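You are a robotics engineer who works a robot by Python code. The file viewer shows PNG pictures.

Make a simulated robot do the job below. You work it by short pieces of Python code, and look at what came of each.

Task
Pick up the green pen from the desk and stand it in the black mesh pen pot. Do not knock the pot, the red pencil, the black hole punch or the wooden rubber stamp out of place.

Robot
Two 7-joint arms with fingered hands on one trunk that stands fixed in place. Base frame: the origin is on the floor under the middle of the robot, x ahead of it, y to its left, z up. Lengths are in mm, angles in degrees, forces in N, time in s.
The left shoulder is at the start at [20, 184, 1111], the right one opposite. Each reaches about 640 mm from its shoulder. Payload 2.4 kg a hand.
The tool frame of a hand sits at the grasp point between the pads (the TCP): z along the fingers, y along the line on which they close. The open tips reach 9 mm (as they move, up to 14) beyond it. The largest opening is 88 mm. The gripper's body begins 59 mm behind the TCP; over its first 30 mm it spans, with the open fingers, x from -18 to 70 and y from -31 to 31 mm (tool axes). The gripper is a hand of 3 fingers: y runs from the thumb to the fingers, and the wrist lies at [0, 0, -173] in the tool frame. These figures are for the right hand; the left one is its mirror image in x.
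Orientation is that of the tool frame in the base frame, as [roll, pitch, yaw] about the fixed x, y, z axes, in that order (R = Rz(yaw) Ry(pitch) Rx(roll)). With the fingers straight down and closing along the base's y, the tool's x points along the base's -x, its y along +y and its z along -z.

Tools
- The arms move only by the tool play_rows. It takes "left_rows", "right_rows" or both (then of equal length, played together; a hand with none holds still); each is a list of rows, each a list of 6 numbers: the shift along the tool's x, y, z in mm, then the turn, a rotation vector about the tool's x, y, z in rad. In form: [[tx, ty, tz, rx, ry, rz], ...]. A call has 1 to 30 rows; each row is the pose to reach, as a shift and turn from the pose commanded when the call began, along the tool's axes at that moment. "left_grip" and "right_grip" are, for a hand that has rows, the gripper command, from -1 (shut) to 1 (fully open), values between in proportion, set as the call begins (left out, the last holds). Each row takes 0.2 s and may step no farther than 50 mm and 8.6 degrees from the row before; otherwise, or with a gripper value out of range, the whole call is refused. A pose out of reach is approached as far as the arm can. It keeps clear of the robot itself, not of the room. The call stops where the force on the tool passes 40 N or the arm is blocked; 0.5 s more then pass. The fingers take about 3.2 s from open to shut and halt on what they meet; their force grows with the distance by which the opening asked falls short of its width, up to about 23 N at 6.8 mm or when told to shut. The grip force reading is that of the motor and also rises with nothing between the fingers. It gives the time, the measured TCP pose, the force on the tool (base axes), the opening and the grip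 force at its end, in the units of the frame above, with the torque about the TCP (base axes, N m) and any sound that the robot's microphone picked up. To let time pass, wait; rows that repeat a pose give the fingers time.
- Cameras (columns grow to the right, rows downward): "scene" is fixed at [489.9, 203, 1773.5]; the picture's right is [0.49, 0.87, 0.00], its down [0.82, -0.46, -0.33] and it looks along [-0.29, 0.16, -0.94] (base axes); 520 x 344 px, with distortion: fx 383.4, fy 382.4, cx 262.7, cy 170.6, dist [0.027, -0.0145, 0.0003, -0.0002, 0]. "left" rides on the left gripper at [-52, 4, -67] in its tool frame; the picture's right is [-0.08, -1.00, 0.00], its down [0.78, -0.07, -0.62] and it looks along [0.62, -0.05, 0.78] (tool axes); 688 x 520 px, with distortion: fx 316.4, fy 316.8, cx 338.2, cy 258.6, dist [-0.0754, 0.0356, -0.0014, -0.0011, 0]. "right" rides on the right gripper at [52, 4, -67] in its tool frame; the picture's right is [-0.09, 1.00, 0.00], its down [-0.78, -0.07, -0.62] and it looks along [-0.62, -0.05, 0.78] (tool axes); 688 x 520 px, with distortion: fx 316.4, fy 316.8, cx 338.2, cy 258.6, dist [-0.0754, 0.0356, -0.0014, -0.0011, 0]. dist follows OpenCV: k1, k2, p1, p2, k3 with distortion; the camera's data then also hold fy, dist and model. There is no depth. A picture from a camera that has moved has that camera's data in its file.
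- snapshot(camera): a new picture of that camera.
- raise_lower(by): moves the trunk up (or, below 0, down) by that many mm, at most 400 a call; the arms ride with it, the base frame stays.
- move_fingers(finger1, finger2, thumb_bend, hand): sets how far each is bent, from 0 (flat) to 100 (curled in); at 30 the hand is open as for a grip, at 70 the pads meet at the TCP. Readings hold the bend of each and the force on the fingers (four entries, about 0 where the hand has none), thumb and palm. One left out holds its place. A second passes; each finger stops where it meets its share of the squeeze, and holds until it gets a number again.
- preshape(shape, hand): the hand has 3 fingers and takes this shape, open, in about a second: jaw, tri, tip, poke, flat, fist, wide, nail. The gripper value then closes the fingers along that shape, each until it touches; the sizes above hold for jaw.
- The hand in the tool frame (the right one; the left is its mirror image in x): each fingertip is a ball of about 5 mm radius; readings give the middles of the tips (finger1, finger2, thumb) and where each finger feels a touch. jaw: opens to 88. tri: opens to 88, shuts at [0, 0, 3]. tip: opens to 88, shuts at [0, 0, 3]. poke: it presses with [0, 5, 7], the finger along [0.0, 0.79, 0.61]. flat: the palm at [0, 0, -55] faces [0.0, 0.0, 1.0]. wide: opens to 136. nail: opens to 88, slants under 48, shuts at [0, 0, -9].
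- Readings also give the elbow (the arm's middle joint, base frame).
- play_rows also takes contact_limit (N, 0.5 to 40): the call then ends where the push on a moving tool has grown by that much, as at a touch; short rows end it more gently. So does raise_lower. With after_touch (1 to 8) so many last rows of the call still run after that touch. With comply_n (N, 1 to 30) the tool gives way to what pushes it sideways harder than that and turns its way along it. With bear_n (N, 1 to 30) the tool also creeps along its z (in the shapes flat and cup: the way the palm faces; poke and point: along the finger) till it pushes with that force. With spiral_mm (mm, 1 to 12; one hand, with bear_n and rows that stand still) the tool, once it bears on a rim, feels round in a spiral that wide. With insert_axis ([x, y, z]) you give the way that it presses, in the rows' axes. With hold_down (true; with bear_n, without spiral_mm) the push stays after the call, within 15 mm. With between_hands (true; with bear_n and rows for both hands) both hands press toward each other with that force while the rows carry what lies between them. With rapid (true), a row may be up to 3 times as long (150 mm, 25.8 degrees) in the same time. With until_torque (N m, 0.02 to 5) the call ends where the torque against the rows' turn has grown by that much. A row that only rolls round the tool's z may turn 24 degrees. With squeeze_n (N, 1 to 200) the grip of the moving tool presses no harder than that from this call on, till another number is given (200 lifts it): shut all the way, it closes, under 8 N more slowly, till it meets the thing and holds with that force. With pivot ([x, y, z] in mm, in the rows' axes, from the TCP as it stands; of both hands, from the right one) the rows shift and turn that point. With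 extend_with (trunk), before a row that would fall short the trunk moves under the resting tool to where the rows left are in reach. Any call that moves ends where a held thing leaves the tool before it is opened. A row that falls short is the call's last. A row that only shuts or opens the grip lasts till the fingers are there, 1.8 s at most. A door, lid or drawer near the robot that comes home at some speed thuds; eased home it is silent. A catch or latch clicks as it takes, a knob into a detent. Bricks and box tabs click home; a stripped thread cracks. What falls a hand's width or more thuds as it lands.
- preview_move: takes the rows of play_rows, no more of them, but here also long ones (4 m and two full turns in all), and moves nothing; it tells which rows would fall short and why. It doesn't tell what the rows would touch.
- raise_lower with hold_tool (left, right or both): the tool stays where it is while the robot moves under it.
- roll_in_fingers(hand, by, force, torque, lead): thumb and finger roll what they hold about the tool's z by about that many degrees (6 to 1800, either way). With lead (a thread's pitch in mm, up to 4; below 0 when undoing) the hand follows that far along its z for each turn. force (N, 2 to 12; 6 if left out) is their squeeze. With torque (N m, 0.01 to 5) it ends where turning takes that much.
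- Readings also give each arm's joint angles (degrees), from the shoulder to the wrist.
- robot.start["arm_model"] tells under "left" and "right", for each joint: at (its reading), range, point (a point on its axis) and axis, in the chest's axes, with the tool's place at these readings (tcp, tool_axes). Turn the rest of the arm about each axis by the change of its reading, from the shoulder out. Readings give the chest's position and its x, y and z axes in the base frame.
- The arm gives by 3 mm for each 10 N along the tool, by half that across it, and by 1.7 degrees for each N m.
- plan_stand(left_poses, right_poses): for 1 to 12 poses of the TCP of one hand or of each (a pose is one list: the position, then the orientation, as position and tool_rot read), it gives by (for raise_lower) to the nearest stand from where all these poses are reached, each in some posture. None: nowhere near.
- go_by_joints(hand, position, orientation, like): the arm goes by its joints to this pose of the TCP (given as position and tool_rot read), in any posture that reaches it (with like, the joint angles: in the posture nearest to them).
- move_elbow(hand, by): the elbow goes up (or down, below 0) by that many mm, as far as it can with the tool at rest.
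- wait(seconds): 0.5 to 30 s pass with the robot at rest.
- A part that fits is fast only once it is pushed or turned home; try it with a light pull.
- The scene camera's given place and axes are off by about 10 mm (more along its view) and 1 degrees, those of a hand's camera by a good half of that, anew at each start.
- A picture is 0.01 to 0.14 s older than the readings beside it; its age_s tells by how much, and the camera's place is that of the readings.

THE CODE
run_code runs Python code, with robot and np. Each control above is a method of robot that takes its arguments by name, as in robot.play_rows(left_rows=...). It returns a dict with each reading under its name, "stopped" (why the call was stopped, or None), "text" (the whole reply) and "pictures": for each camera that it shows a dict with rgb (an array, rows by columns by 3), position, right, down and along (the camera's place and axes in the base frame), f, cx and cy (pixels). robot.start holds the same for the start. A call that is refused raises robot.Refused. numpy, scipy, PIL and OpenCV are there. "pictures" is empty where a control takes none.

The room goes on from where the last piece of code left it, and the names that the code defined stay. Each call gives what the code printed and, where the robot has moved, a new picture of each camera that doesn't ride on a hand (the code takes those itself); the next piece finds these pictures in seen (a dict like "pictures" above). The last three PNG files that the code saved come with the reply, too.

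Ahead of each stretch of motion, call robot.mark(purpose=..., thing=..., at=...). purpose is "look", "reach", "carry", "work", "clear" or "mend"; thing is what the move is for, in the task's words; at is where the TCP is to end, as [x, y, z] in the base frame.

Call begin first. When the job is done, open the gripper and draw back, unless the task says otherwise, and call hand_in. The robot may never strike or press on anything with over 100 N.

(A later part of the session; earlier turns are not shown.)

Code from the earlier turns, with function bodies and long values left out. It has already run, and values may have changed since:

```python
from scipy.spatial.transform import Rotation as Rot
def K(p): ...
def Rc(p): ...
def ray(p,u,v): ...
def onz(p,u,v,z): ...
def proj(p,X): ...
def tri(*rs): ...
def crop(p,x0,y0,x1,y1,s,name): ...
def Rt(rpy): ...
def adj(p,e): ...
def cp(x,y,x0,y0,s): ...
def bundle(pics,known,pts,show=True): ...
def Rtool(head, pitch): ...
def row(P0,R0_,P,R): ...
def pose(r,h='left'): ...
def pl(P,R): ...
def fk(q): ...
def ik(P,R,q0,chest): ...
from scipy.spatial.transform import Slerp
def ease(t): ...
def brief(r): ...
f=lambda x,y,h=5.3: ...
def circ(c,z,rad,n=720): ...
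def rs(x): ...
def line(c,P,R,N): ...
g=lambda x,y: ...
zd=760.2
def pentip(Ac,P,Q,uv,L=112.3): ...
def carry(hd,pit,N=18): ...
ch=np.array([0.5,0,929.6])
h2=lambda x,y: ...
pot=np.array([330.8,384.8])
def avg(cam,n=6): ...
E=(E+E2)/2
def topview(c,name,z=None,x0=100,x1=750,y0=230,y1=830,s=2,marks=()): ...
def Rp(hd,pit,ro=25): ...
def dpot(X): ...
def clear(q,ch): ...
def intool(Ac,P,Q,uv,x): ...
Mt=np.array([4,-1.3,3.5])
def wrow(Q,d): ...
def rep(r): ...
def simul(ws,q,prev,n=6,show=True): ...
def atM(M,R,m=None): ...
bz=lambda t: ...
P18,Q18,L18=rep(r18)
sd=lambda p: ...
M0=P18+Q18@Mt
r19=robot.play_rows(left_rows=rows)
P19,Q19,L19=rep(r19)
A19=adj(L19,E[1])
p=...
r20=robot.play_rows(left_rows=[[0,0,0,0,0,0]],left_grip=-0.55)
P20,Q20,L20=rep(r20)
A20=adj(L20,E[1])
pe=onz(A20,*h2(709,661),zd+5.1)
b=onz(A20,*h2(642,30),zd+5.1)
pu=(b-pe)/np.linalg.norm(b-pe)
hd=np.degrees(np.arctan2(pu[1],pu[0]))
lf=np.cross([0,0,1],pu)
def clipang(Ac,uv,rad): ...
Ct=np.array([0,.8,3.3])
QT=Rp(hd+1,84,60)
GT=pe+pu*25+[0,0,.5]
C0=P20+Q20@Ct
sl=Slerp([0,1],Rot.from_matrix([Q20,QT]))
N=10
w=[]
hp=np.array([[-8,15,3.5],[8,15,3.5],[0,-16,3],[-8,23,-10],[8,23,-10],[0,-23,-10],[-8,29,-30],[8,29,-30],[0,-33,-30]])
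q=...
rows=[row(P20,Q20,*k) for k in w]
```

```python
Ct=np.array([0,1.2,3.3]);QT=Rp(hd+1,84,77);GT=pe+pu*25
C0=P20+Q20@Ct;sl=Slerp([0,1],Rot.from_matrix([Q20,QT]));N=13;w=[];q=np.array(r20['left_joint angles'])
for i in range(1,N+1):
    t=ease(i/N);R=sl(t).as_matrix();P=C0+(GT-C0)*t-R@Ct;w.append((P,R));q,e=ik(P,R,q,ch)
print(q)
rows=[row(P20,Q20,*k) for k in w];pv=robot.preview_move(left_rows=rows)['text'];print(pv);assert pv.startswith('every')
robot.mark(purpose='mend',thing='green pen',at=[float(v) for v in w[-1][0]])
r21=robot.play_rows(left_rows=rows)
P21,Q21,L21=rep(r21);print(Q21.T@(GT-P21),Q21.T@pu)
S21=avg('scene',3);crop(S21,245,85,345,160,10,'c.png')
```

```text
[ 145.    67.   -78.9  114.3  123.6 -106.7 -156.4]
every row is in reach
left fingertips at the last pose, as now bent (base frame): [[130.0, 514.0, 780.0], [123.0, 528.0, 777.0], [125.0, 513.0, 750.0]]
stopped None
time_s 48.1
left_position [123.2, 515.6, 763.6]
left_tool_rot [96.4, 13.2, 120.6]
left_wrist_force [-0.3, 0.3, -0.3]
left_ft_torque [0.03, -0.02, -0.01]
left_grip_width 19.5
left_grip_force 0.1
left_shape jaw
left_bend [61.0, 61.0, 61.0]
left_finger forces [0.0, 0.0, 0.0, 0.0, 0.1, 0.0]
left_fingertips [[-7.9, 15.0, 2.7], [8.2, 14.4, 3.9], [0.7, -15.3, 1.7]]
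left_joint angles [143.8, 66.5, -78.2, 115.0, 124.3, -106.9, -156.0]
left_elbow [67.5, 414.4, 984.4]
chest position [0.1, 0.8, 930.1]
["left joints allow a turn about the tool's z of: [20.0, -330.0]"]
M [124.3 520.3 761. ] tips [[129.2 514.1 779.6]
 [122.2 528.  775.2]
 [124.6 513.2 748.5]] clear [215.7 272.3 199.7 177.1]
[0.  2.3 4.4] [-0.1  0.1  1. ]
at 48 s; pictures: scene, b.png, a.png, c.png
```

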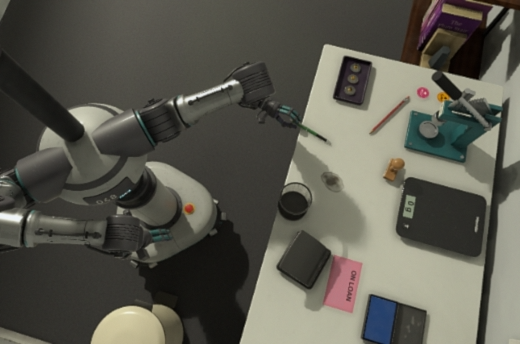

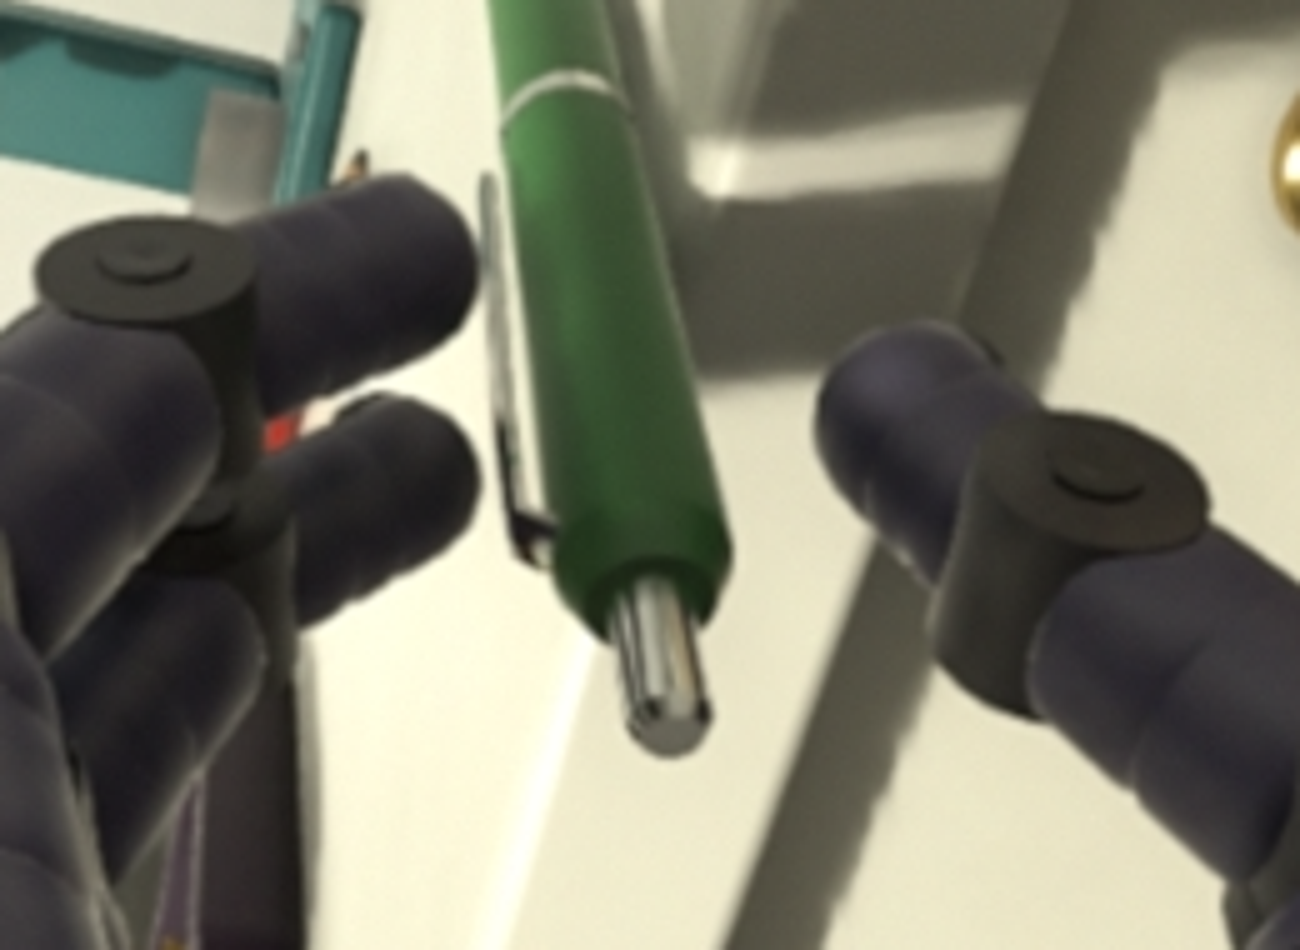

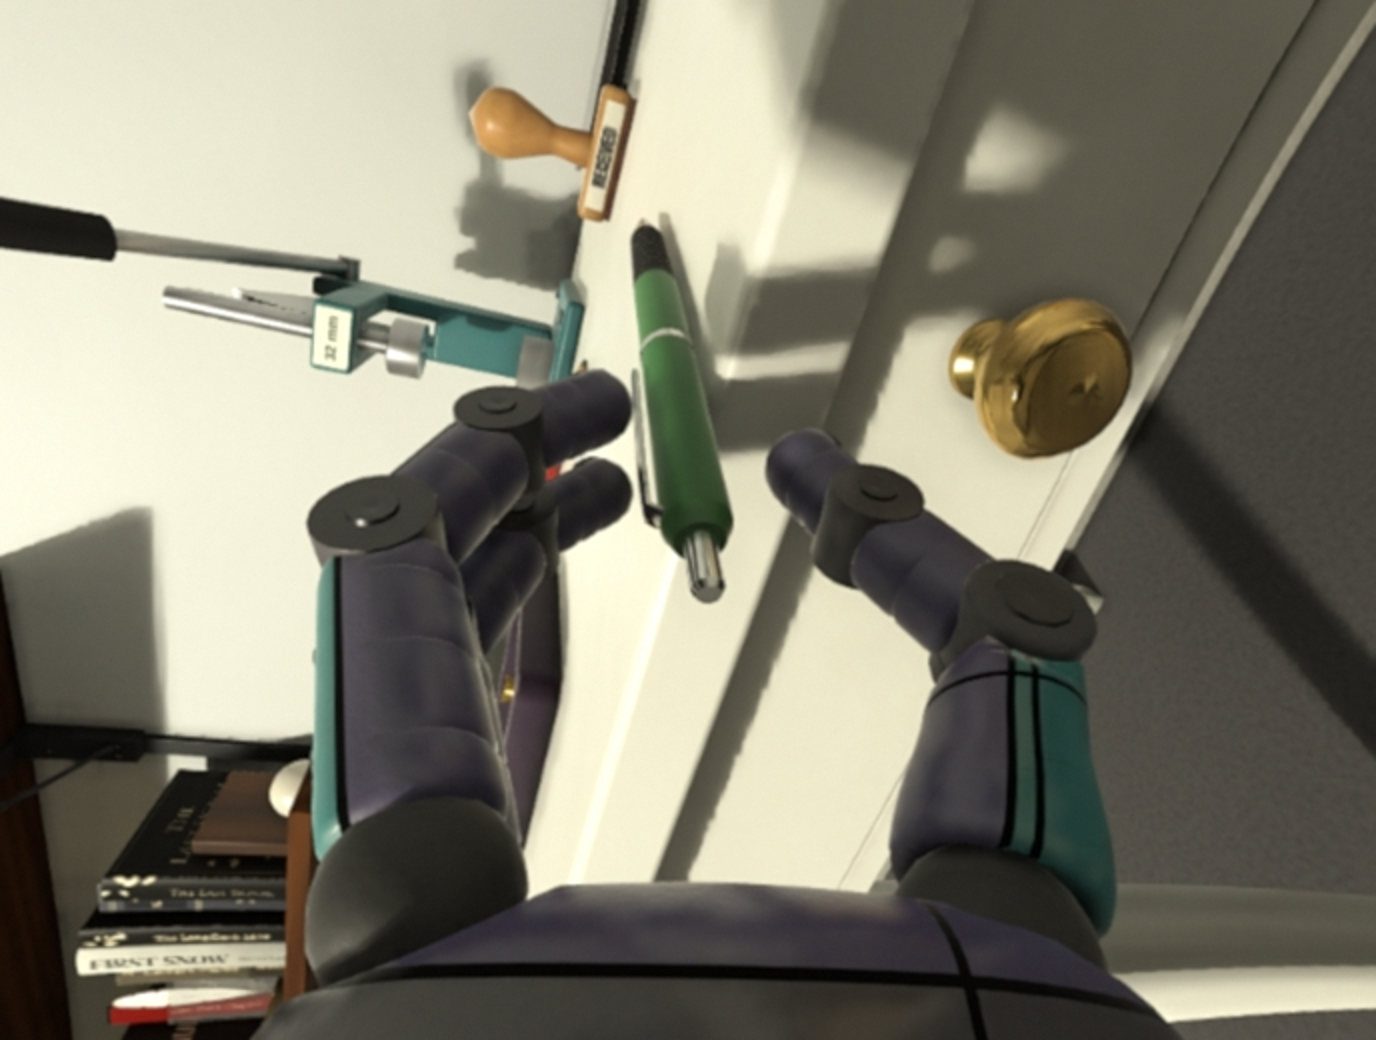

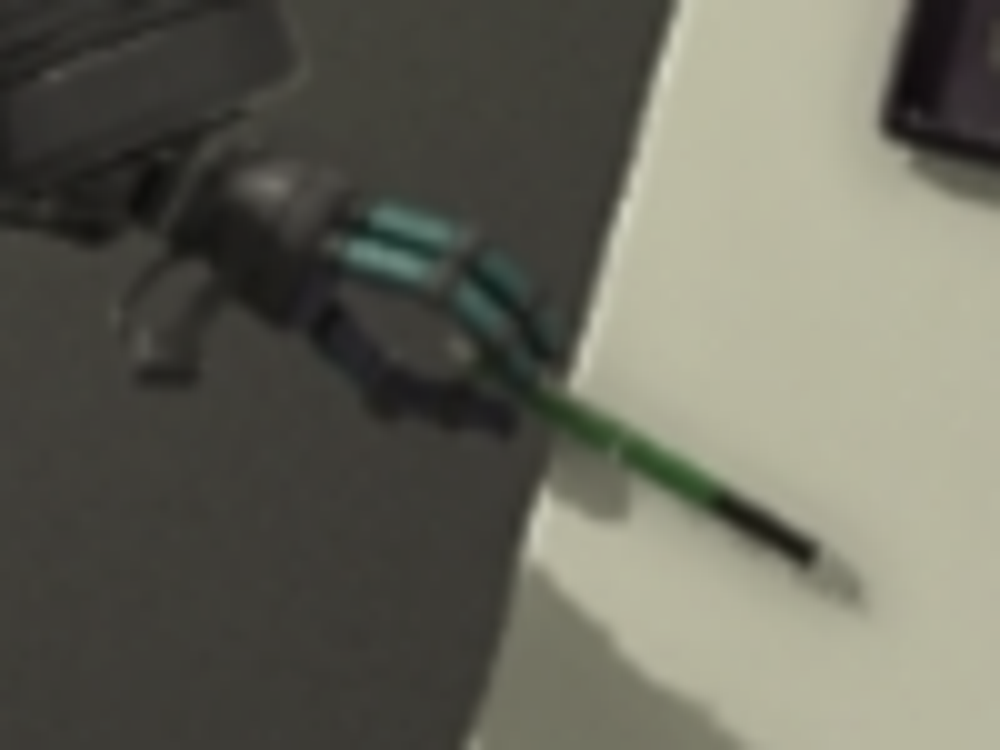

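```python
A21=adj(L21,E[1])
e_,m1=tri(ray(A20,*h2(709,659)),ray(A21,*cp(671,724,220,150,5)))
g_,m2=tri(ray(A20,*h2(671,289)),ray(A21,*cp(567,122,220,150,5)))
a=Q21.T@(e_-P21);b=Q21.T@(g_-P21);print(e_,m1,g_,m2,a,b,a+(b-a)*(4-a[2])/(b[2]-a[2]))
print({n:intool(A21,P21,Q21,cp(*xy,220,150,5),x) for n,xy,x in [('t',(908,420),0),('f1',(385,268),-8),('f2',(394,482),8)]})
```

```text
[105.  507.4 762.6] [np.float64(0.17697214713931722), np.float64(0.1769721471393191)] [158.4 535.1 763. ] [np.float64(0.13991388483100395), np.float64(0.13991388483108427)] [  2.4  -2.7 -19.7] [-1.   3.7 40.1] [ 1.1 -0.2  4. ]
{'t': array([  0. , -17.5,   4.5]), 'f1': array([-8. , 13.4,  4. ]), 'f2': array([ 8. , 13.2,  5.7])}
at 48 s; pictures: none, as the robot has not moved
```

```python
r22=robot.play_rows(left_rows=[[0,0,0,0,0,0]],left_grip=-1,squeeze_n=6)
P22,Q22,L22=rep(r22)
```

```text
stopped None
time_s 49.8
left_position [123.4, 515.7, 763.8]
left_tool_rot [96.4, 13.2, 120.6]
left_wrist_force [-0.4, -0.2, 0.1]
left_mean force [0.06, 0.12, 0.22]
left_ft_torque [-0.01, -0.03, -0.01]
left_grip_width 2.8
left_grip_force 4.2
left_shape jaw
left_bend [68.0, 71.0, 69.0]
left_finger forces [2.6, 2.1, 0.0, 0.0, 3.6, 0.0]
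left_fingertips [[-8.4, 6.9, 3.4], [9.3, 3.6, 2.6], [-0.6, -7.1, 1.8]]
left_touch [[-5.0, 4.7, 3.4], [4.1, 2.5, 3.1], [-0.2, -2.7, 2.6]]
left_joint angles [143.9, 66.5, -78.2, 115.0, 124.3, -106.9, -155.9]
left_elbow [67.5, 414.4, 984.4]
chest position [0.1, 0.8, 930.1]
["left joints allow a turn about the tool's z of: [20.0, -330.0]"]
M [124.5 520.4 761.2] tips [[130.4 512.  772. ]
 [121.  525.7 764.9]
 [125.4 514.3 756.9]] clear [215.8 272.1 199.4 176.8]
[array([128.7, 514.3, 769.1]), array([124. , 521.3, 764.9]), array([125.8, 516.1, 761. ])]
at 50 s; pictures: scene, b.png, a.png
```

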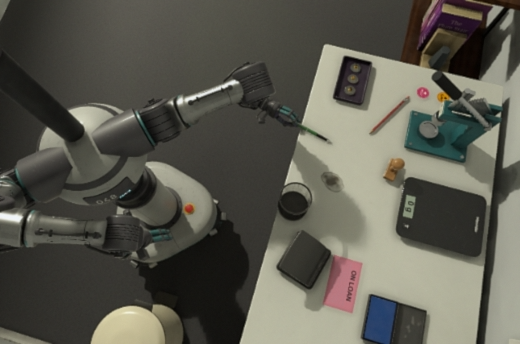

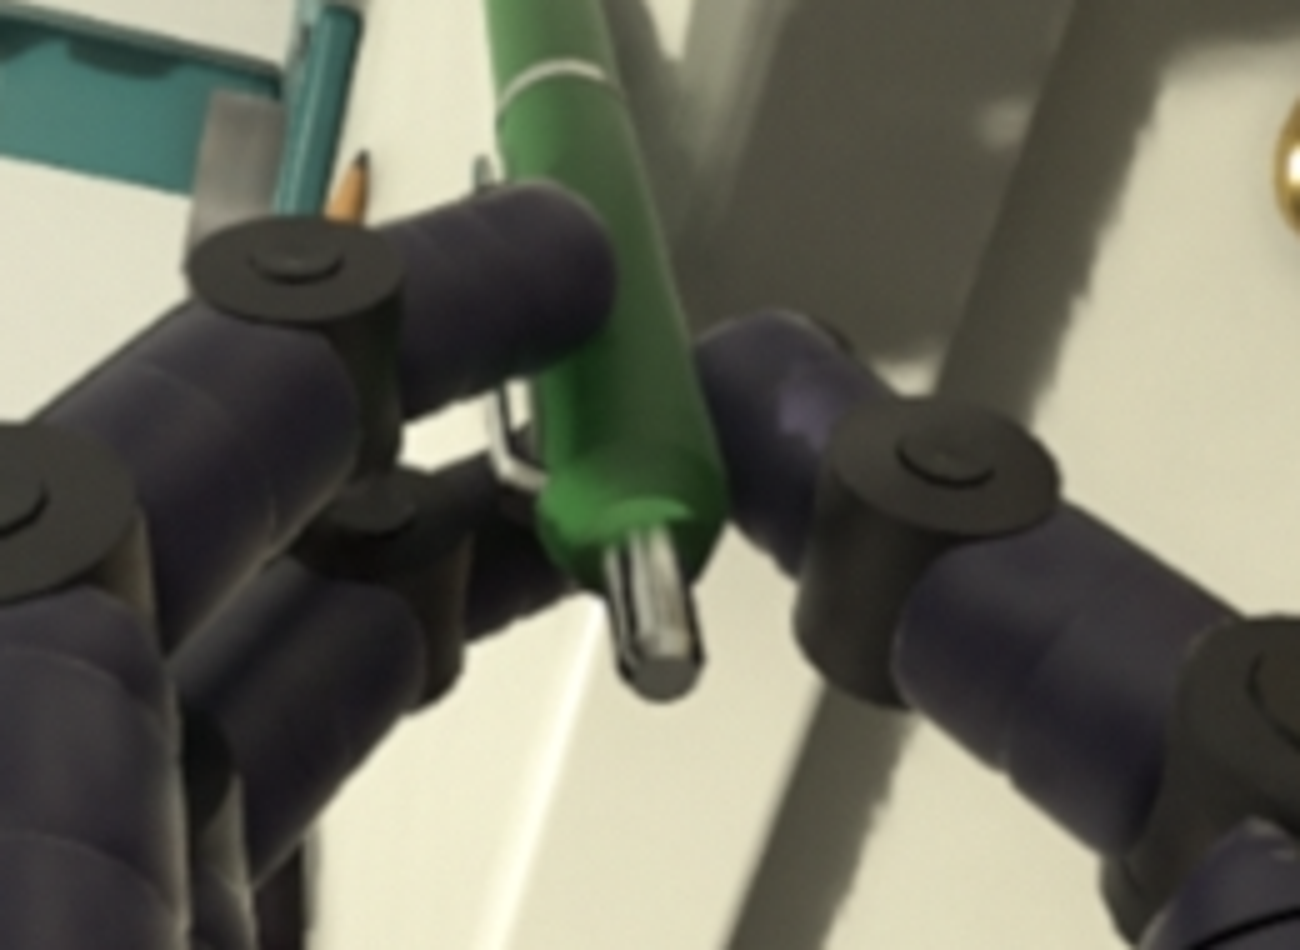

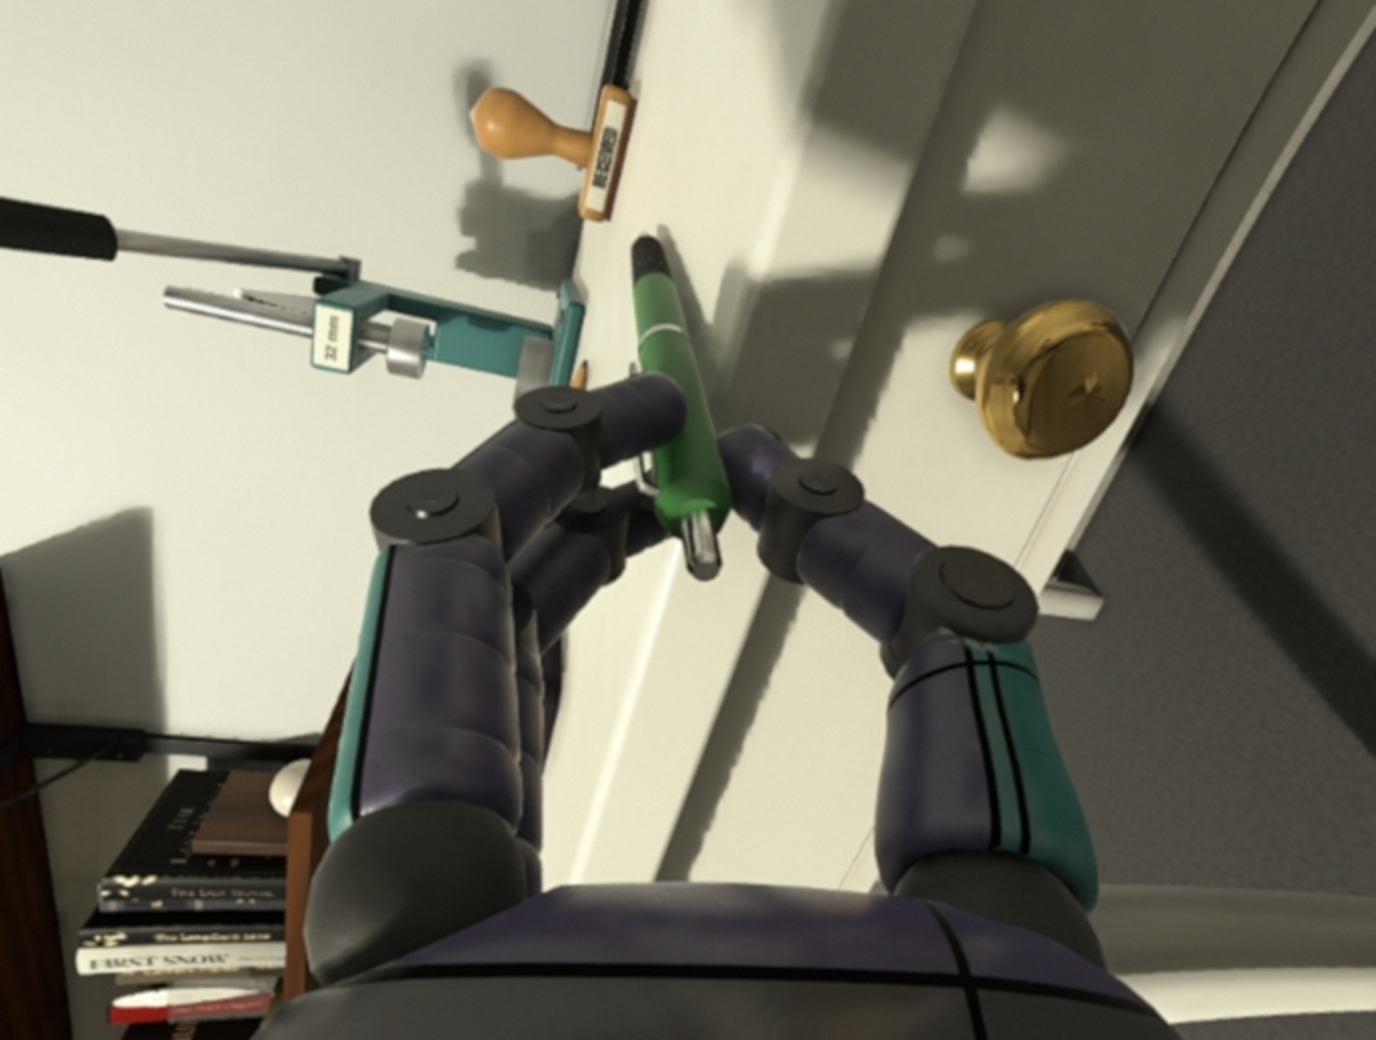

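```python
QA=Rp(28,64,74);PA=P22+pu*12+[0,0,55]
sl=Slerp([0,1],Rot.from_matrix([Q22,QA]));N=7;w=[]
for i in range(1,N+1):
    t=ease(i/N);w.append((P22+pu*12*t**3+np.array([0,0,55])*t,sl(t).as_matrix()))
rows=[row(P22,Q22,*k) for k in w]
rest=[(np.array([230,490,930.]),Rp(28,35,60)),(np.array([305,372,990.]),Rp(28,14,50)),(np.array([315,376,876.]),Rp(28,20,50))]
pv=robot.preview_move(left_rows=rows+[row(P22,Q22,*k) for k in rest])['text'];print(pv);assert pv.startswith('every')
simul([w[-1]]+rest,np.array(r22['left_joint angles']),(P22,Q22))
robot.mark(purpose='carry',thing='green pen',at=[315,376,876])
r23=robot.play_rows(left_rows=rows)
P23,Q23,L23=rep(r23)
S23=avg('scene',3);crop(S23,245,75,345,160,10,'c.png')
```

```text
every row is in reach
left fingertips at the last pose, as now bent (base frame): [[325.0, 380.0, 876.0], [310.0, 382.0, 872.0], [313.0, 369.0, 872.0]]
   [134.  521.3 818.8] [ 139.3   41.2  -88.7  122.6  117.9  -92.5 -131.7] 0.0 [ 126.7  361.5 1052.8] [210.6 254.6 189.9 176.1]
   [230. 490. 930.] [129.    4.6 -97.8 105.8  86.7 -80.3 -58. ] 0.0 [ 201.6  229.3 1081.5] [209.7 213.  131.7  92.4]
   [305. 372. 990.] [ 123.7  -12.8 -102.4   84.3   68.6 -101.9  -10.2] 0.0 [ 216.   156.2 1067. ] [219.8 220.1 126.4  82.7]
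   [315. 376. 876.] [110.8 -19.6 -93.7 108.3  85.7 -84.3 -22.3] 0.0 [ 238.5  128.5 1014.5] [155.7 140.   39.4   7.6]
stopped None
time_s 51.6
left_position [133.4, 520.3, 819.8]
left_tool_rot [116.9, 14.1, 125.1]
left_wrist_force [-0.5, 0.4, 0.1]
left_ft_torque [0.0, 0.01, 0.01]
left_grip_width 1.9
left_grip_force 3.4
left_shape jaw
left_bend [68.0, 71.0, 69.0]
left_finger forces [2.8, 2.3, 0.0, 0.0, 3.6, 0.0]
left_fingertips [[-8.4, 6.9, 3.4], [9.3, 3.6, 2.6], [0.2, -7.0, 3.2]]
left_touch [[-4.6, 5.3, 2.5], [3.6, 3.7, 3.7], [0.2, -3.2, 2.8]]
left_joint angles [138.8, 40.7, -88.8, 123.2, 118.1, -93.0, -131.7]
left_elbow [129.2, 358.1, 1054.0]
chest position [0.2, 0.8, 930.1]
["left joints allow a turn about the tool's z of: [50.0, -310.0]"]
M [133.6 524.4 816.2] tips [[142.5 518.1 826.3]
 [131.2 530.4 819.5]
 [134.1 518.7 812.3]] clear [209.8 254.  188.8 175. ]
[array([139.2, 520. , 824.4]), array([135.2, 526.3, 820.5]), array([134.7, 520.2, 815.8])]
at 52 s; pictures: scene, b.png, a.png, c.png
```

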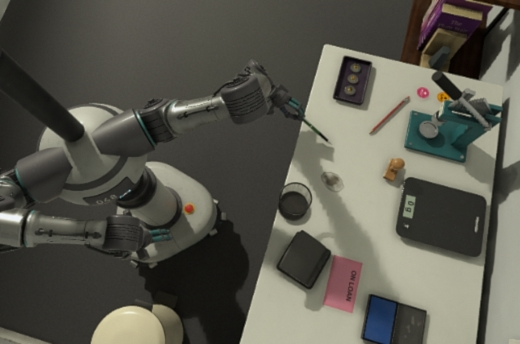

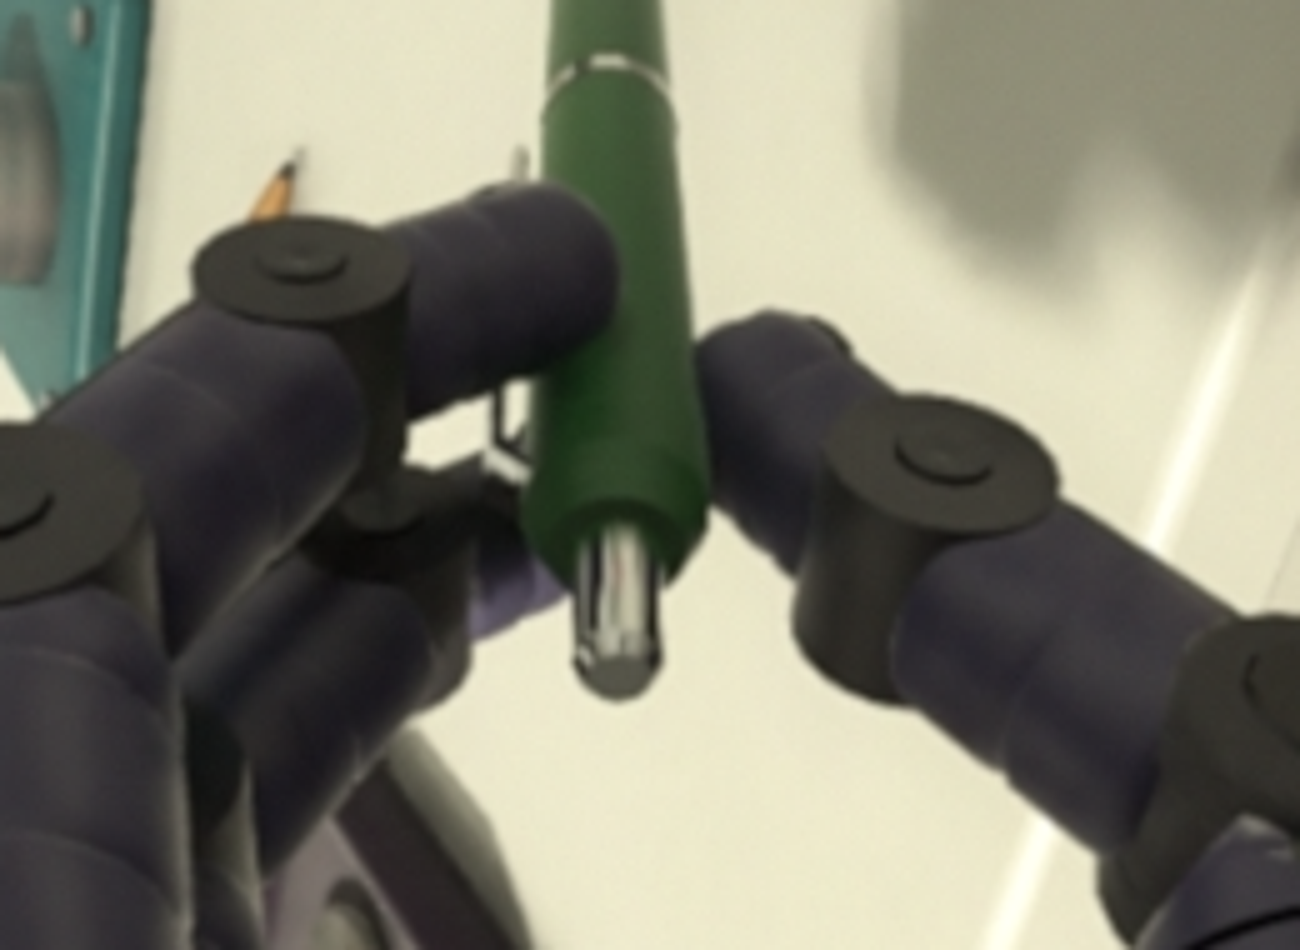

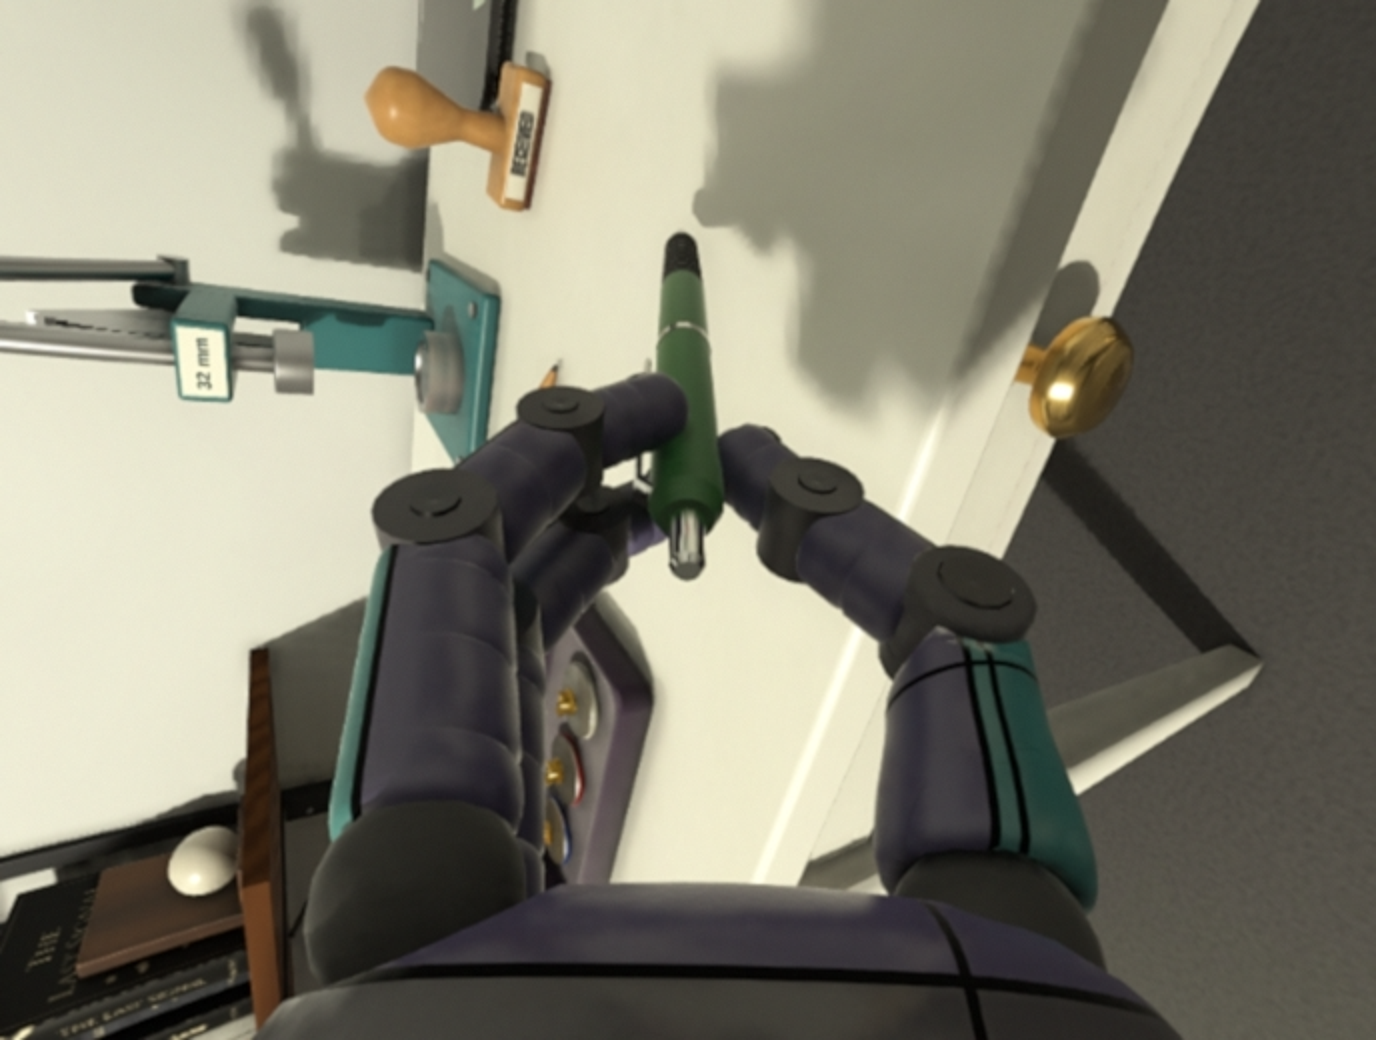

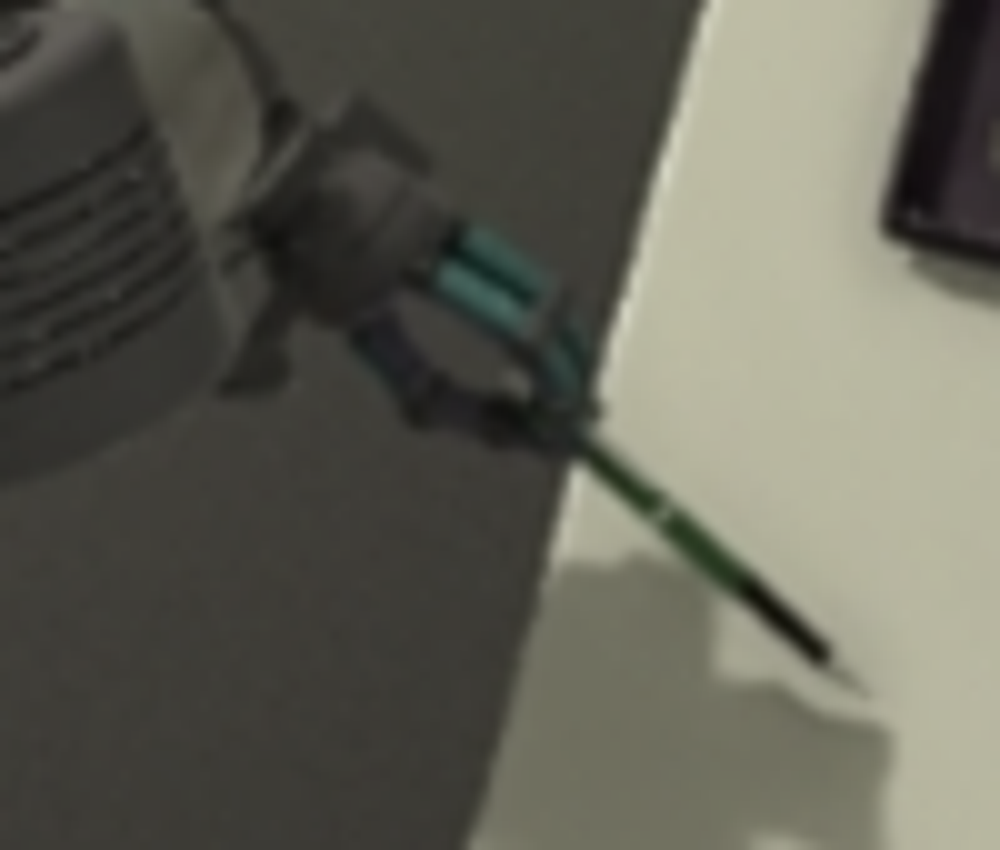

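```python
A23=adj(L23,E[1]);Sx=adj(S23,E[0])
def along(Ac,P,Q,uv,L,c=np.array([-.6,2.2,3])):
    o,d=ray(Ac,*uv);o=Q.T@(o-P);d=Q.T@d;b=(o-c)@d
    x=o+d*(-b+np.sqrt(b*b-((o-c)@(o-c)-L*L)));return c+(x-c)/L*117.5
tt=along(A23,P23,Q23,h2(681,248),100);print(tt,P23+Q23@tt,proj(Sx,P23+Q23@tt),cp(872,697,245,75,10))
assert np.linalg.norm(tt[:2])<12
QE=Rp(25,12,55);tip0=P23+Q23@tt;tipE=np.r_[pot+[2,1],zd+95+22]
c1=tip0+[20,-5,60];c2=tipE+[-5,90,12]
sl=Slerp([0,1],Rot.from_matrix([Q23,QE]));N=18;w=[];q=np.array(r23['left_joint angles'])
for i in range(1,N+1):
    t=ease(i/N);T_=(1-t)**3*tip0+3*t*(1-t)**2*c1+3*t*t*(1-t)*c2+t**3*tipE;R=sl(t).as_matrix();w.append((T_-R@tt,R));q,e=ik(*w[-1],q,ch)
    print(T_,w[-1][0],round(dpot(T_)[0]),q)
    assert dpot(T_)[0]>18
rows=[row(P23,Q23,*k) for k in w]
QF=Rp(25,20,55);PF=np.r_[pot+27*np.array([.906,.423]),764]-QF@tt
pv=robot.preview_move(left_rows=rows+[row(P23,Q23,PF,QF)])['text'];print(pv);assert pv.startswith('every')
robot.mark(purpose='carry',thing='green pen',at=[float(v) for v in PF])
r24=robot.play_rows(left_rows=rows)
P24,Q24,L24=rep(r24)
S24=avg('scene',3);crop(S24,220,130,350,240,8,'c.png')
```

```text
[ -2.3   1.8 120.5] [230.7 570.2 769. ] [[330.9 144.1]] (331.7, 144.2)
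[231.2 570.  770.6] [134.4 520.2 822.3] 168 [ 138.7   40.1  -89.2  123.1  117.7  -92.6 -130.8]
[232.9 569.4 775.2] [137.3 519.8 829.3] 167 [ 138.3   37.6  -90.   123.5  116.9  -91.4 -128.1]
[236.  567.7 782.3] [142.4 518.6 840.3] 164 [ 137.7   33.5  -91.2  124.   115.3  -89.4 -123.6]
[240.7 564.4 791.6] [149.9 516.1 854.5] 159 [ 136.8   28.4  -92.7  124.2  112.9  -87.  -117.4]
[247.2 558.9 802.5] [160.  511.8 871.1] 151 [ 135.5   22.4  -94.4  123.9  109.6  -84.5 -109.5]
[255.5 550.7 814.5] [172.6 505.3 889.2] 140 [ 133.9   16.   -96.3  122.8  105.2  -82.3 -100.1]
[265.3 539.7 826.8] [187.4 496.4 908. ] 126 [132.1   9.8 -98.3 120.6  99.9 -81.1 -89.3]
[276.1 526.  838.9] [203.8 485.3 926.4] 109 [ 130.1    4.3 -100.3  117.2   94.2  -81.2  -78. ]
[287.4 509.9 850.1] [221.1 472.4 943.5] 90 [ 128.2   -0.2 -102.1  112.8   88.5  -82.7  -66.7]
[298.3 492.  859.8] [238.3 458.1 958.7] 70 [ 126.6   -3.6 -103.7  107.6   83.5  -85.4  -56.2]
[308.2 473.1 867.6] [254.6 443.  971.3] 51 [ 125.5   -5.9 -104.7  101.9   79.3  -88.8  -46.8]
[316.6 454.2 873.2] [269.3 428.  980.9] 34 [ 124.6   -7.5 -105.3   96.4   76.1  -92.6  -38.6]
[323.1 436.1 876.8] [281.6 413.8 987.7] 23 [ 124.    -8.4 -105.5   91.2   73.7  -96.2  -31.8]
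[327.7 419.7 878.4] [291.4 401.  991.8] 22 [ 123.6   -9.  -105.4   86.9   72.   -99.5  -26.3]
[330.6 405.8 878.7] [298.7 390.2 993.9] 23 [ 123.2   -9.3 -105.1   83.5   70.9 -102.2  -22.1]
[332.  395.1 878.2] [303.6 381.9 994.6] 22 [ 122.9   -9.6 -104.8   81.2   70.2 -104.3  -19.2]
[332.6 388.2 877.5] [306.3 376.7 994.6] 22 [ 122.7   -9.7 -104.6   79.9   69.8 -105.5  -17.4]
[332.8 385.8 877.2] [307.3 374.9 994.5] 21 [ 122.6   -9.8 -104.5   79.4   69.7 -106.   -16.8]
every row is in reach
left fingertips at the last pose, as now bent (base frame): [[327.0, 382.0, 877.0], [312.0, 387.0, 872.0], [313.0, 373.0, 871.0]]
stopped None
time_s 55.6
left_position [307.0, 374.6, 993.0]
left_tool_rot [170.2, 6.7, 149.3]
left_wrist_force [-0.2, 0.5, 0.3]
left_ft_torque [0.0, 0.02, 0.01]
left_grip_width 2.1
left_grip_force 4.4
left_shape jaw
left_bend [69.0, 71.0, 69.0]
left_finger forces [3.4, 2.2, 0.1, 0.1, 3.7, 0.0]
left_fingertips [[-8.0, 6.9, 3.0], [9.3, 3.6, 2.6], [0.2, -7.0, 3.2]]
left_touch [[-5.0, 5.5, 3.0], [4.2, 3.3, 2.8], [0.1, -3.1, 1.1]]
left_joint angles [127.9, -10.7, -96.5, 79.3, 63.7, -100.6, -14.4]
left_elbow [208.3, 167.4, 1079.0]
chest position [-0.2, 0.1, 928.9]
["left joints allow a turn about the tool's z of: [200.0, -190.0]"]
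M [303.6 375.8 988.9] tips [[317.7 376.7 992.2]
 [301.3 382.6 990. ]
 [304.  369.  988.7]] clear [250.3 261.5 159.3 122.2]
[array([314.5, 377. , 991.6]), array([305.5, 379.8, 990.3]), array([305.6, 372.1, 991.4])]
at 56 s; pictures: scene, b.png, a.png, c.png
```

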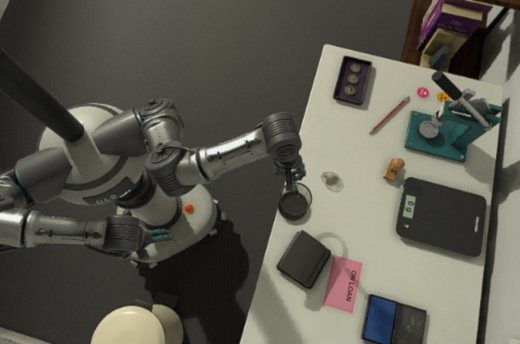

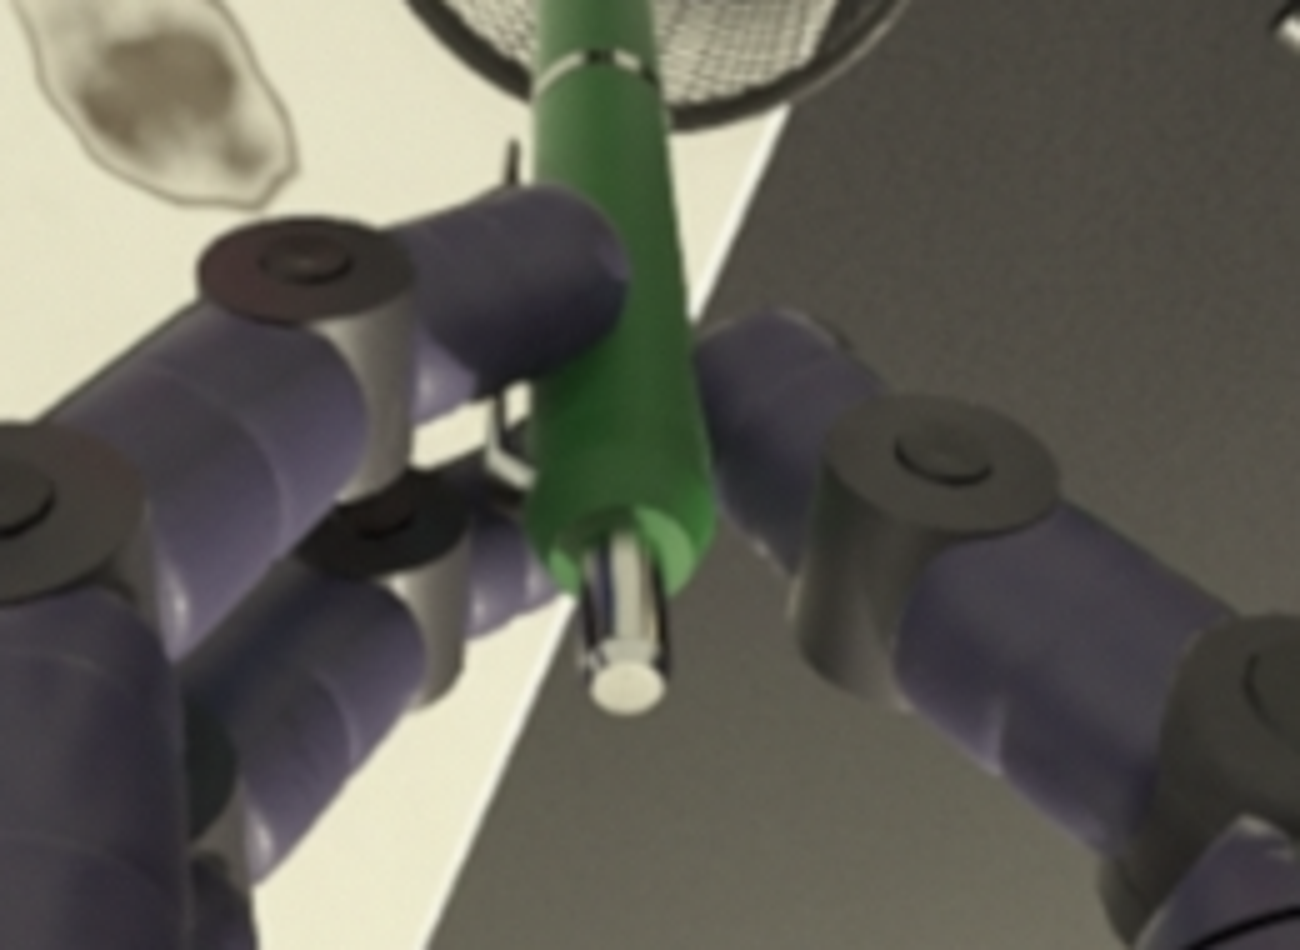

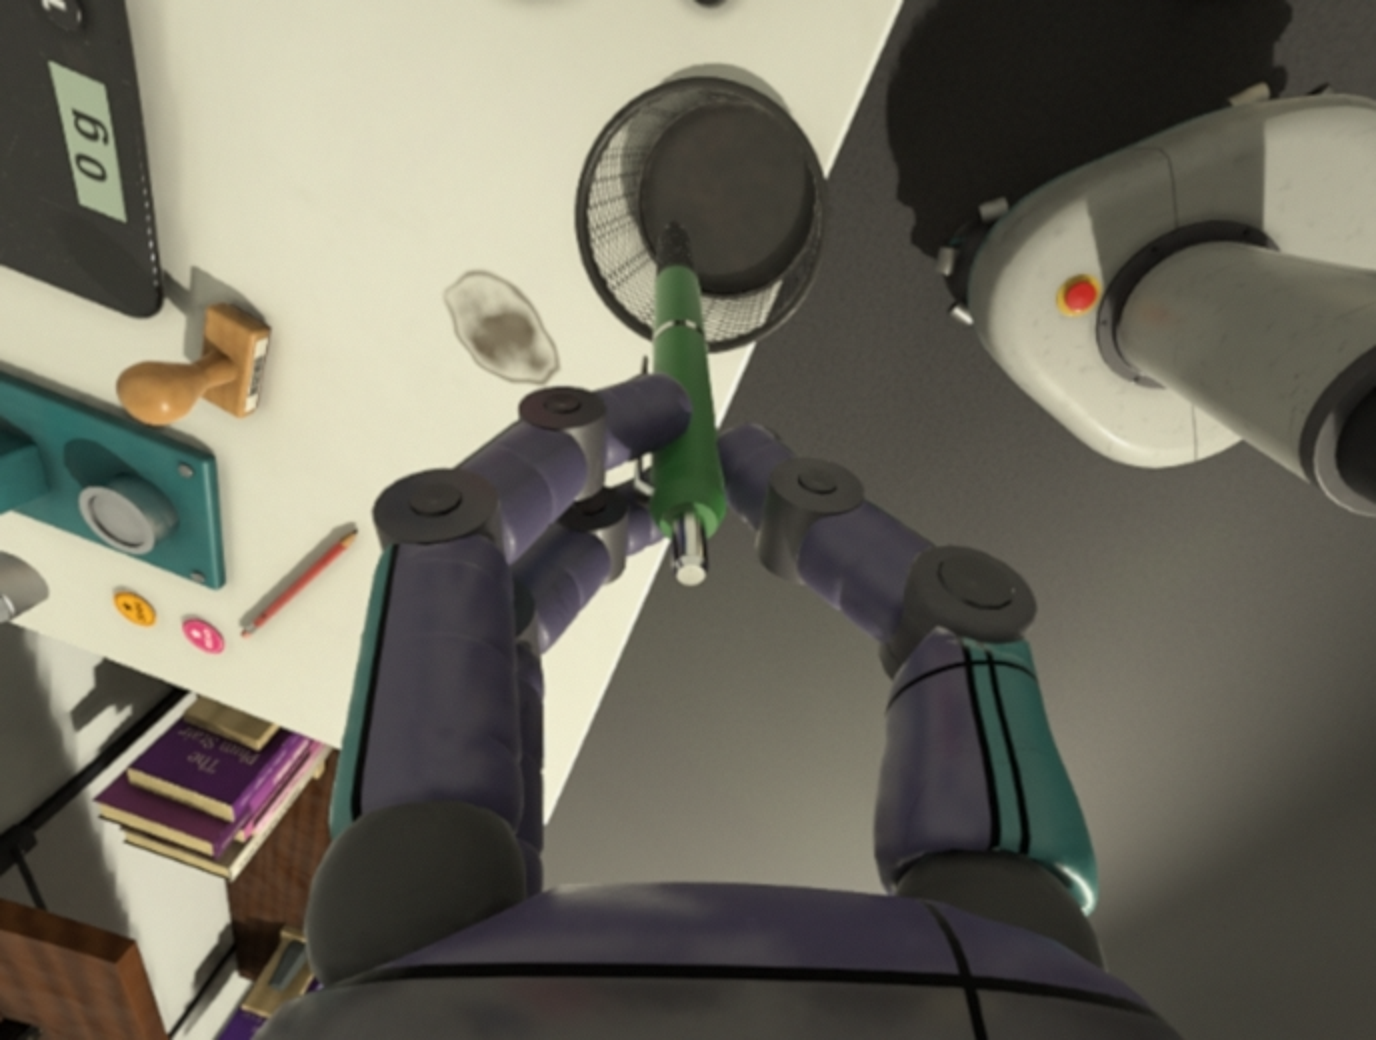

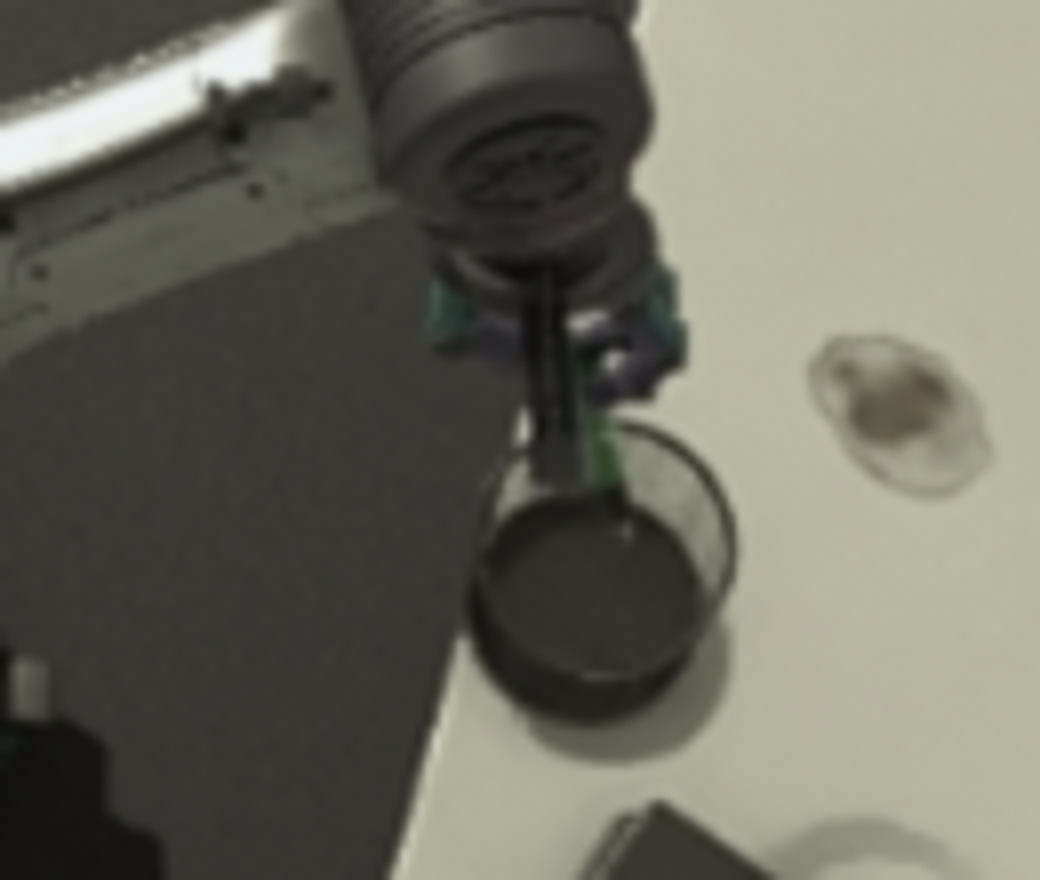

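```python
A24=adj(L24,E[1]);tt=along(A24,P24,Q24,h2(673,239),100);print(tt,P24+Q24@tt)
print([np.linalg.norm(onz(A24,*h2(*p),zd+94)[:2]-pot).round(1) for p in [(581,215),(705,80),(826,215),(720,348)]])
QF=Rp(25,18,55);PF=np.r_[pot+26*np.array([.906,.423]),764.5]-QF@tt
rows=line((P24,Q24),PF,QF,11);pv=robot.preview_move(left_rows=rows)['text'];print(PF,pv);assert pv.startswith('every')
robot.mark(purpose='carry',thing='green pen',at=[float(v) for v in PF])
r25=robot.play_rows(left_rows=rows)
P25,Q25,L25=rep(r25);print('tip',P25+Q25@tt)
```

```text
[ -3.9   6.5 120.4] [335.8 388.8 876.7]
[np.float64(40.1), np.float64(38.8), np.float64(39.1), np.float64(41.2)]
[314.4 376.5 876.6] every row is in reach
left fingertips at the last pose, as now bent (base frame): [[326.0, 379.0, 878.0], [311.0, 385.0, 874.0], [313.0, 372.0, 873.0]]
stopped None
time_s 58.0
left_position [315.8, 377.5, 876.7]
left_tool_rot [164.9, 10.1, 148.5]
left_wrist_force [0.3, -0.5, 0.4]
left_ft_torque [0.01, 0.01, 0.0]
left_grip_width 2.1
left_grip_force 3.8
left_shape jaw
left_bend [69.0, 71.0, 69.0]
left_finger forces [3.4, 2.3, 0.0, 0.1, 3.7, 0.0]
left_fingertips [[-8.0, 6.9, 3.0], [9.3, 3.6, 2.6], [0.2, -7.0, 3.2]]
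left_touch [[-5.3, 4.9, 2.9], [4.8, 3.8, 3.3], [0.3, -3.2, 1.6]]
left_joint angles [116.6, -18.1, -87.3, 105.7, 80.1, -80.2, -28.4]
left_elbow [231.2, 134.6, 1035.4]
chest position [0.3, -1.7, 930.7]
["left joints allow a turn about the tool's z of: [210.0, -200.0]"]
M [312.8 378.9 872.3] tips [[326.6 379.6 877. ]
 [310.4 385.7 873.5]
 [313.3 372.1 871.8]] clear [157.  141.   40.4   8.6]
[array([323.3, 379.3, 876.1]), array([314.5, 383.6, 873.7]), array([314.5, 375.2, 874.3])]
tip [355.9 397.1 764.6]
at 58 s; pictures: scene, b.png, a.png
```

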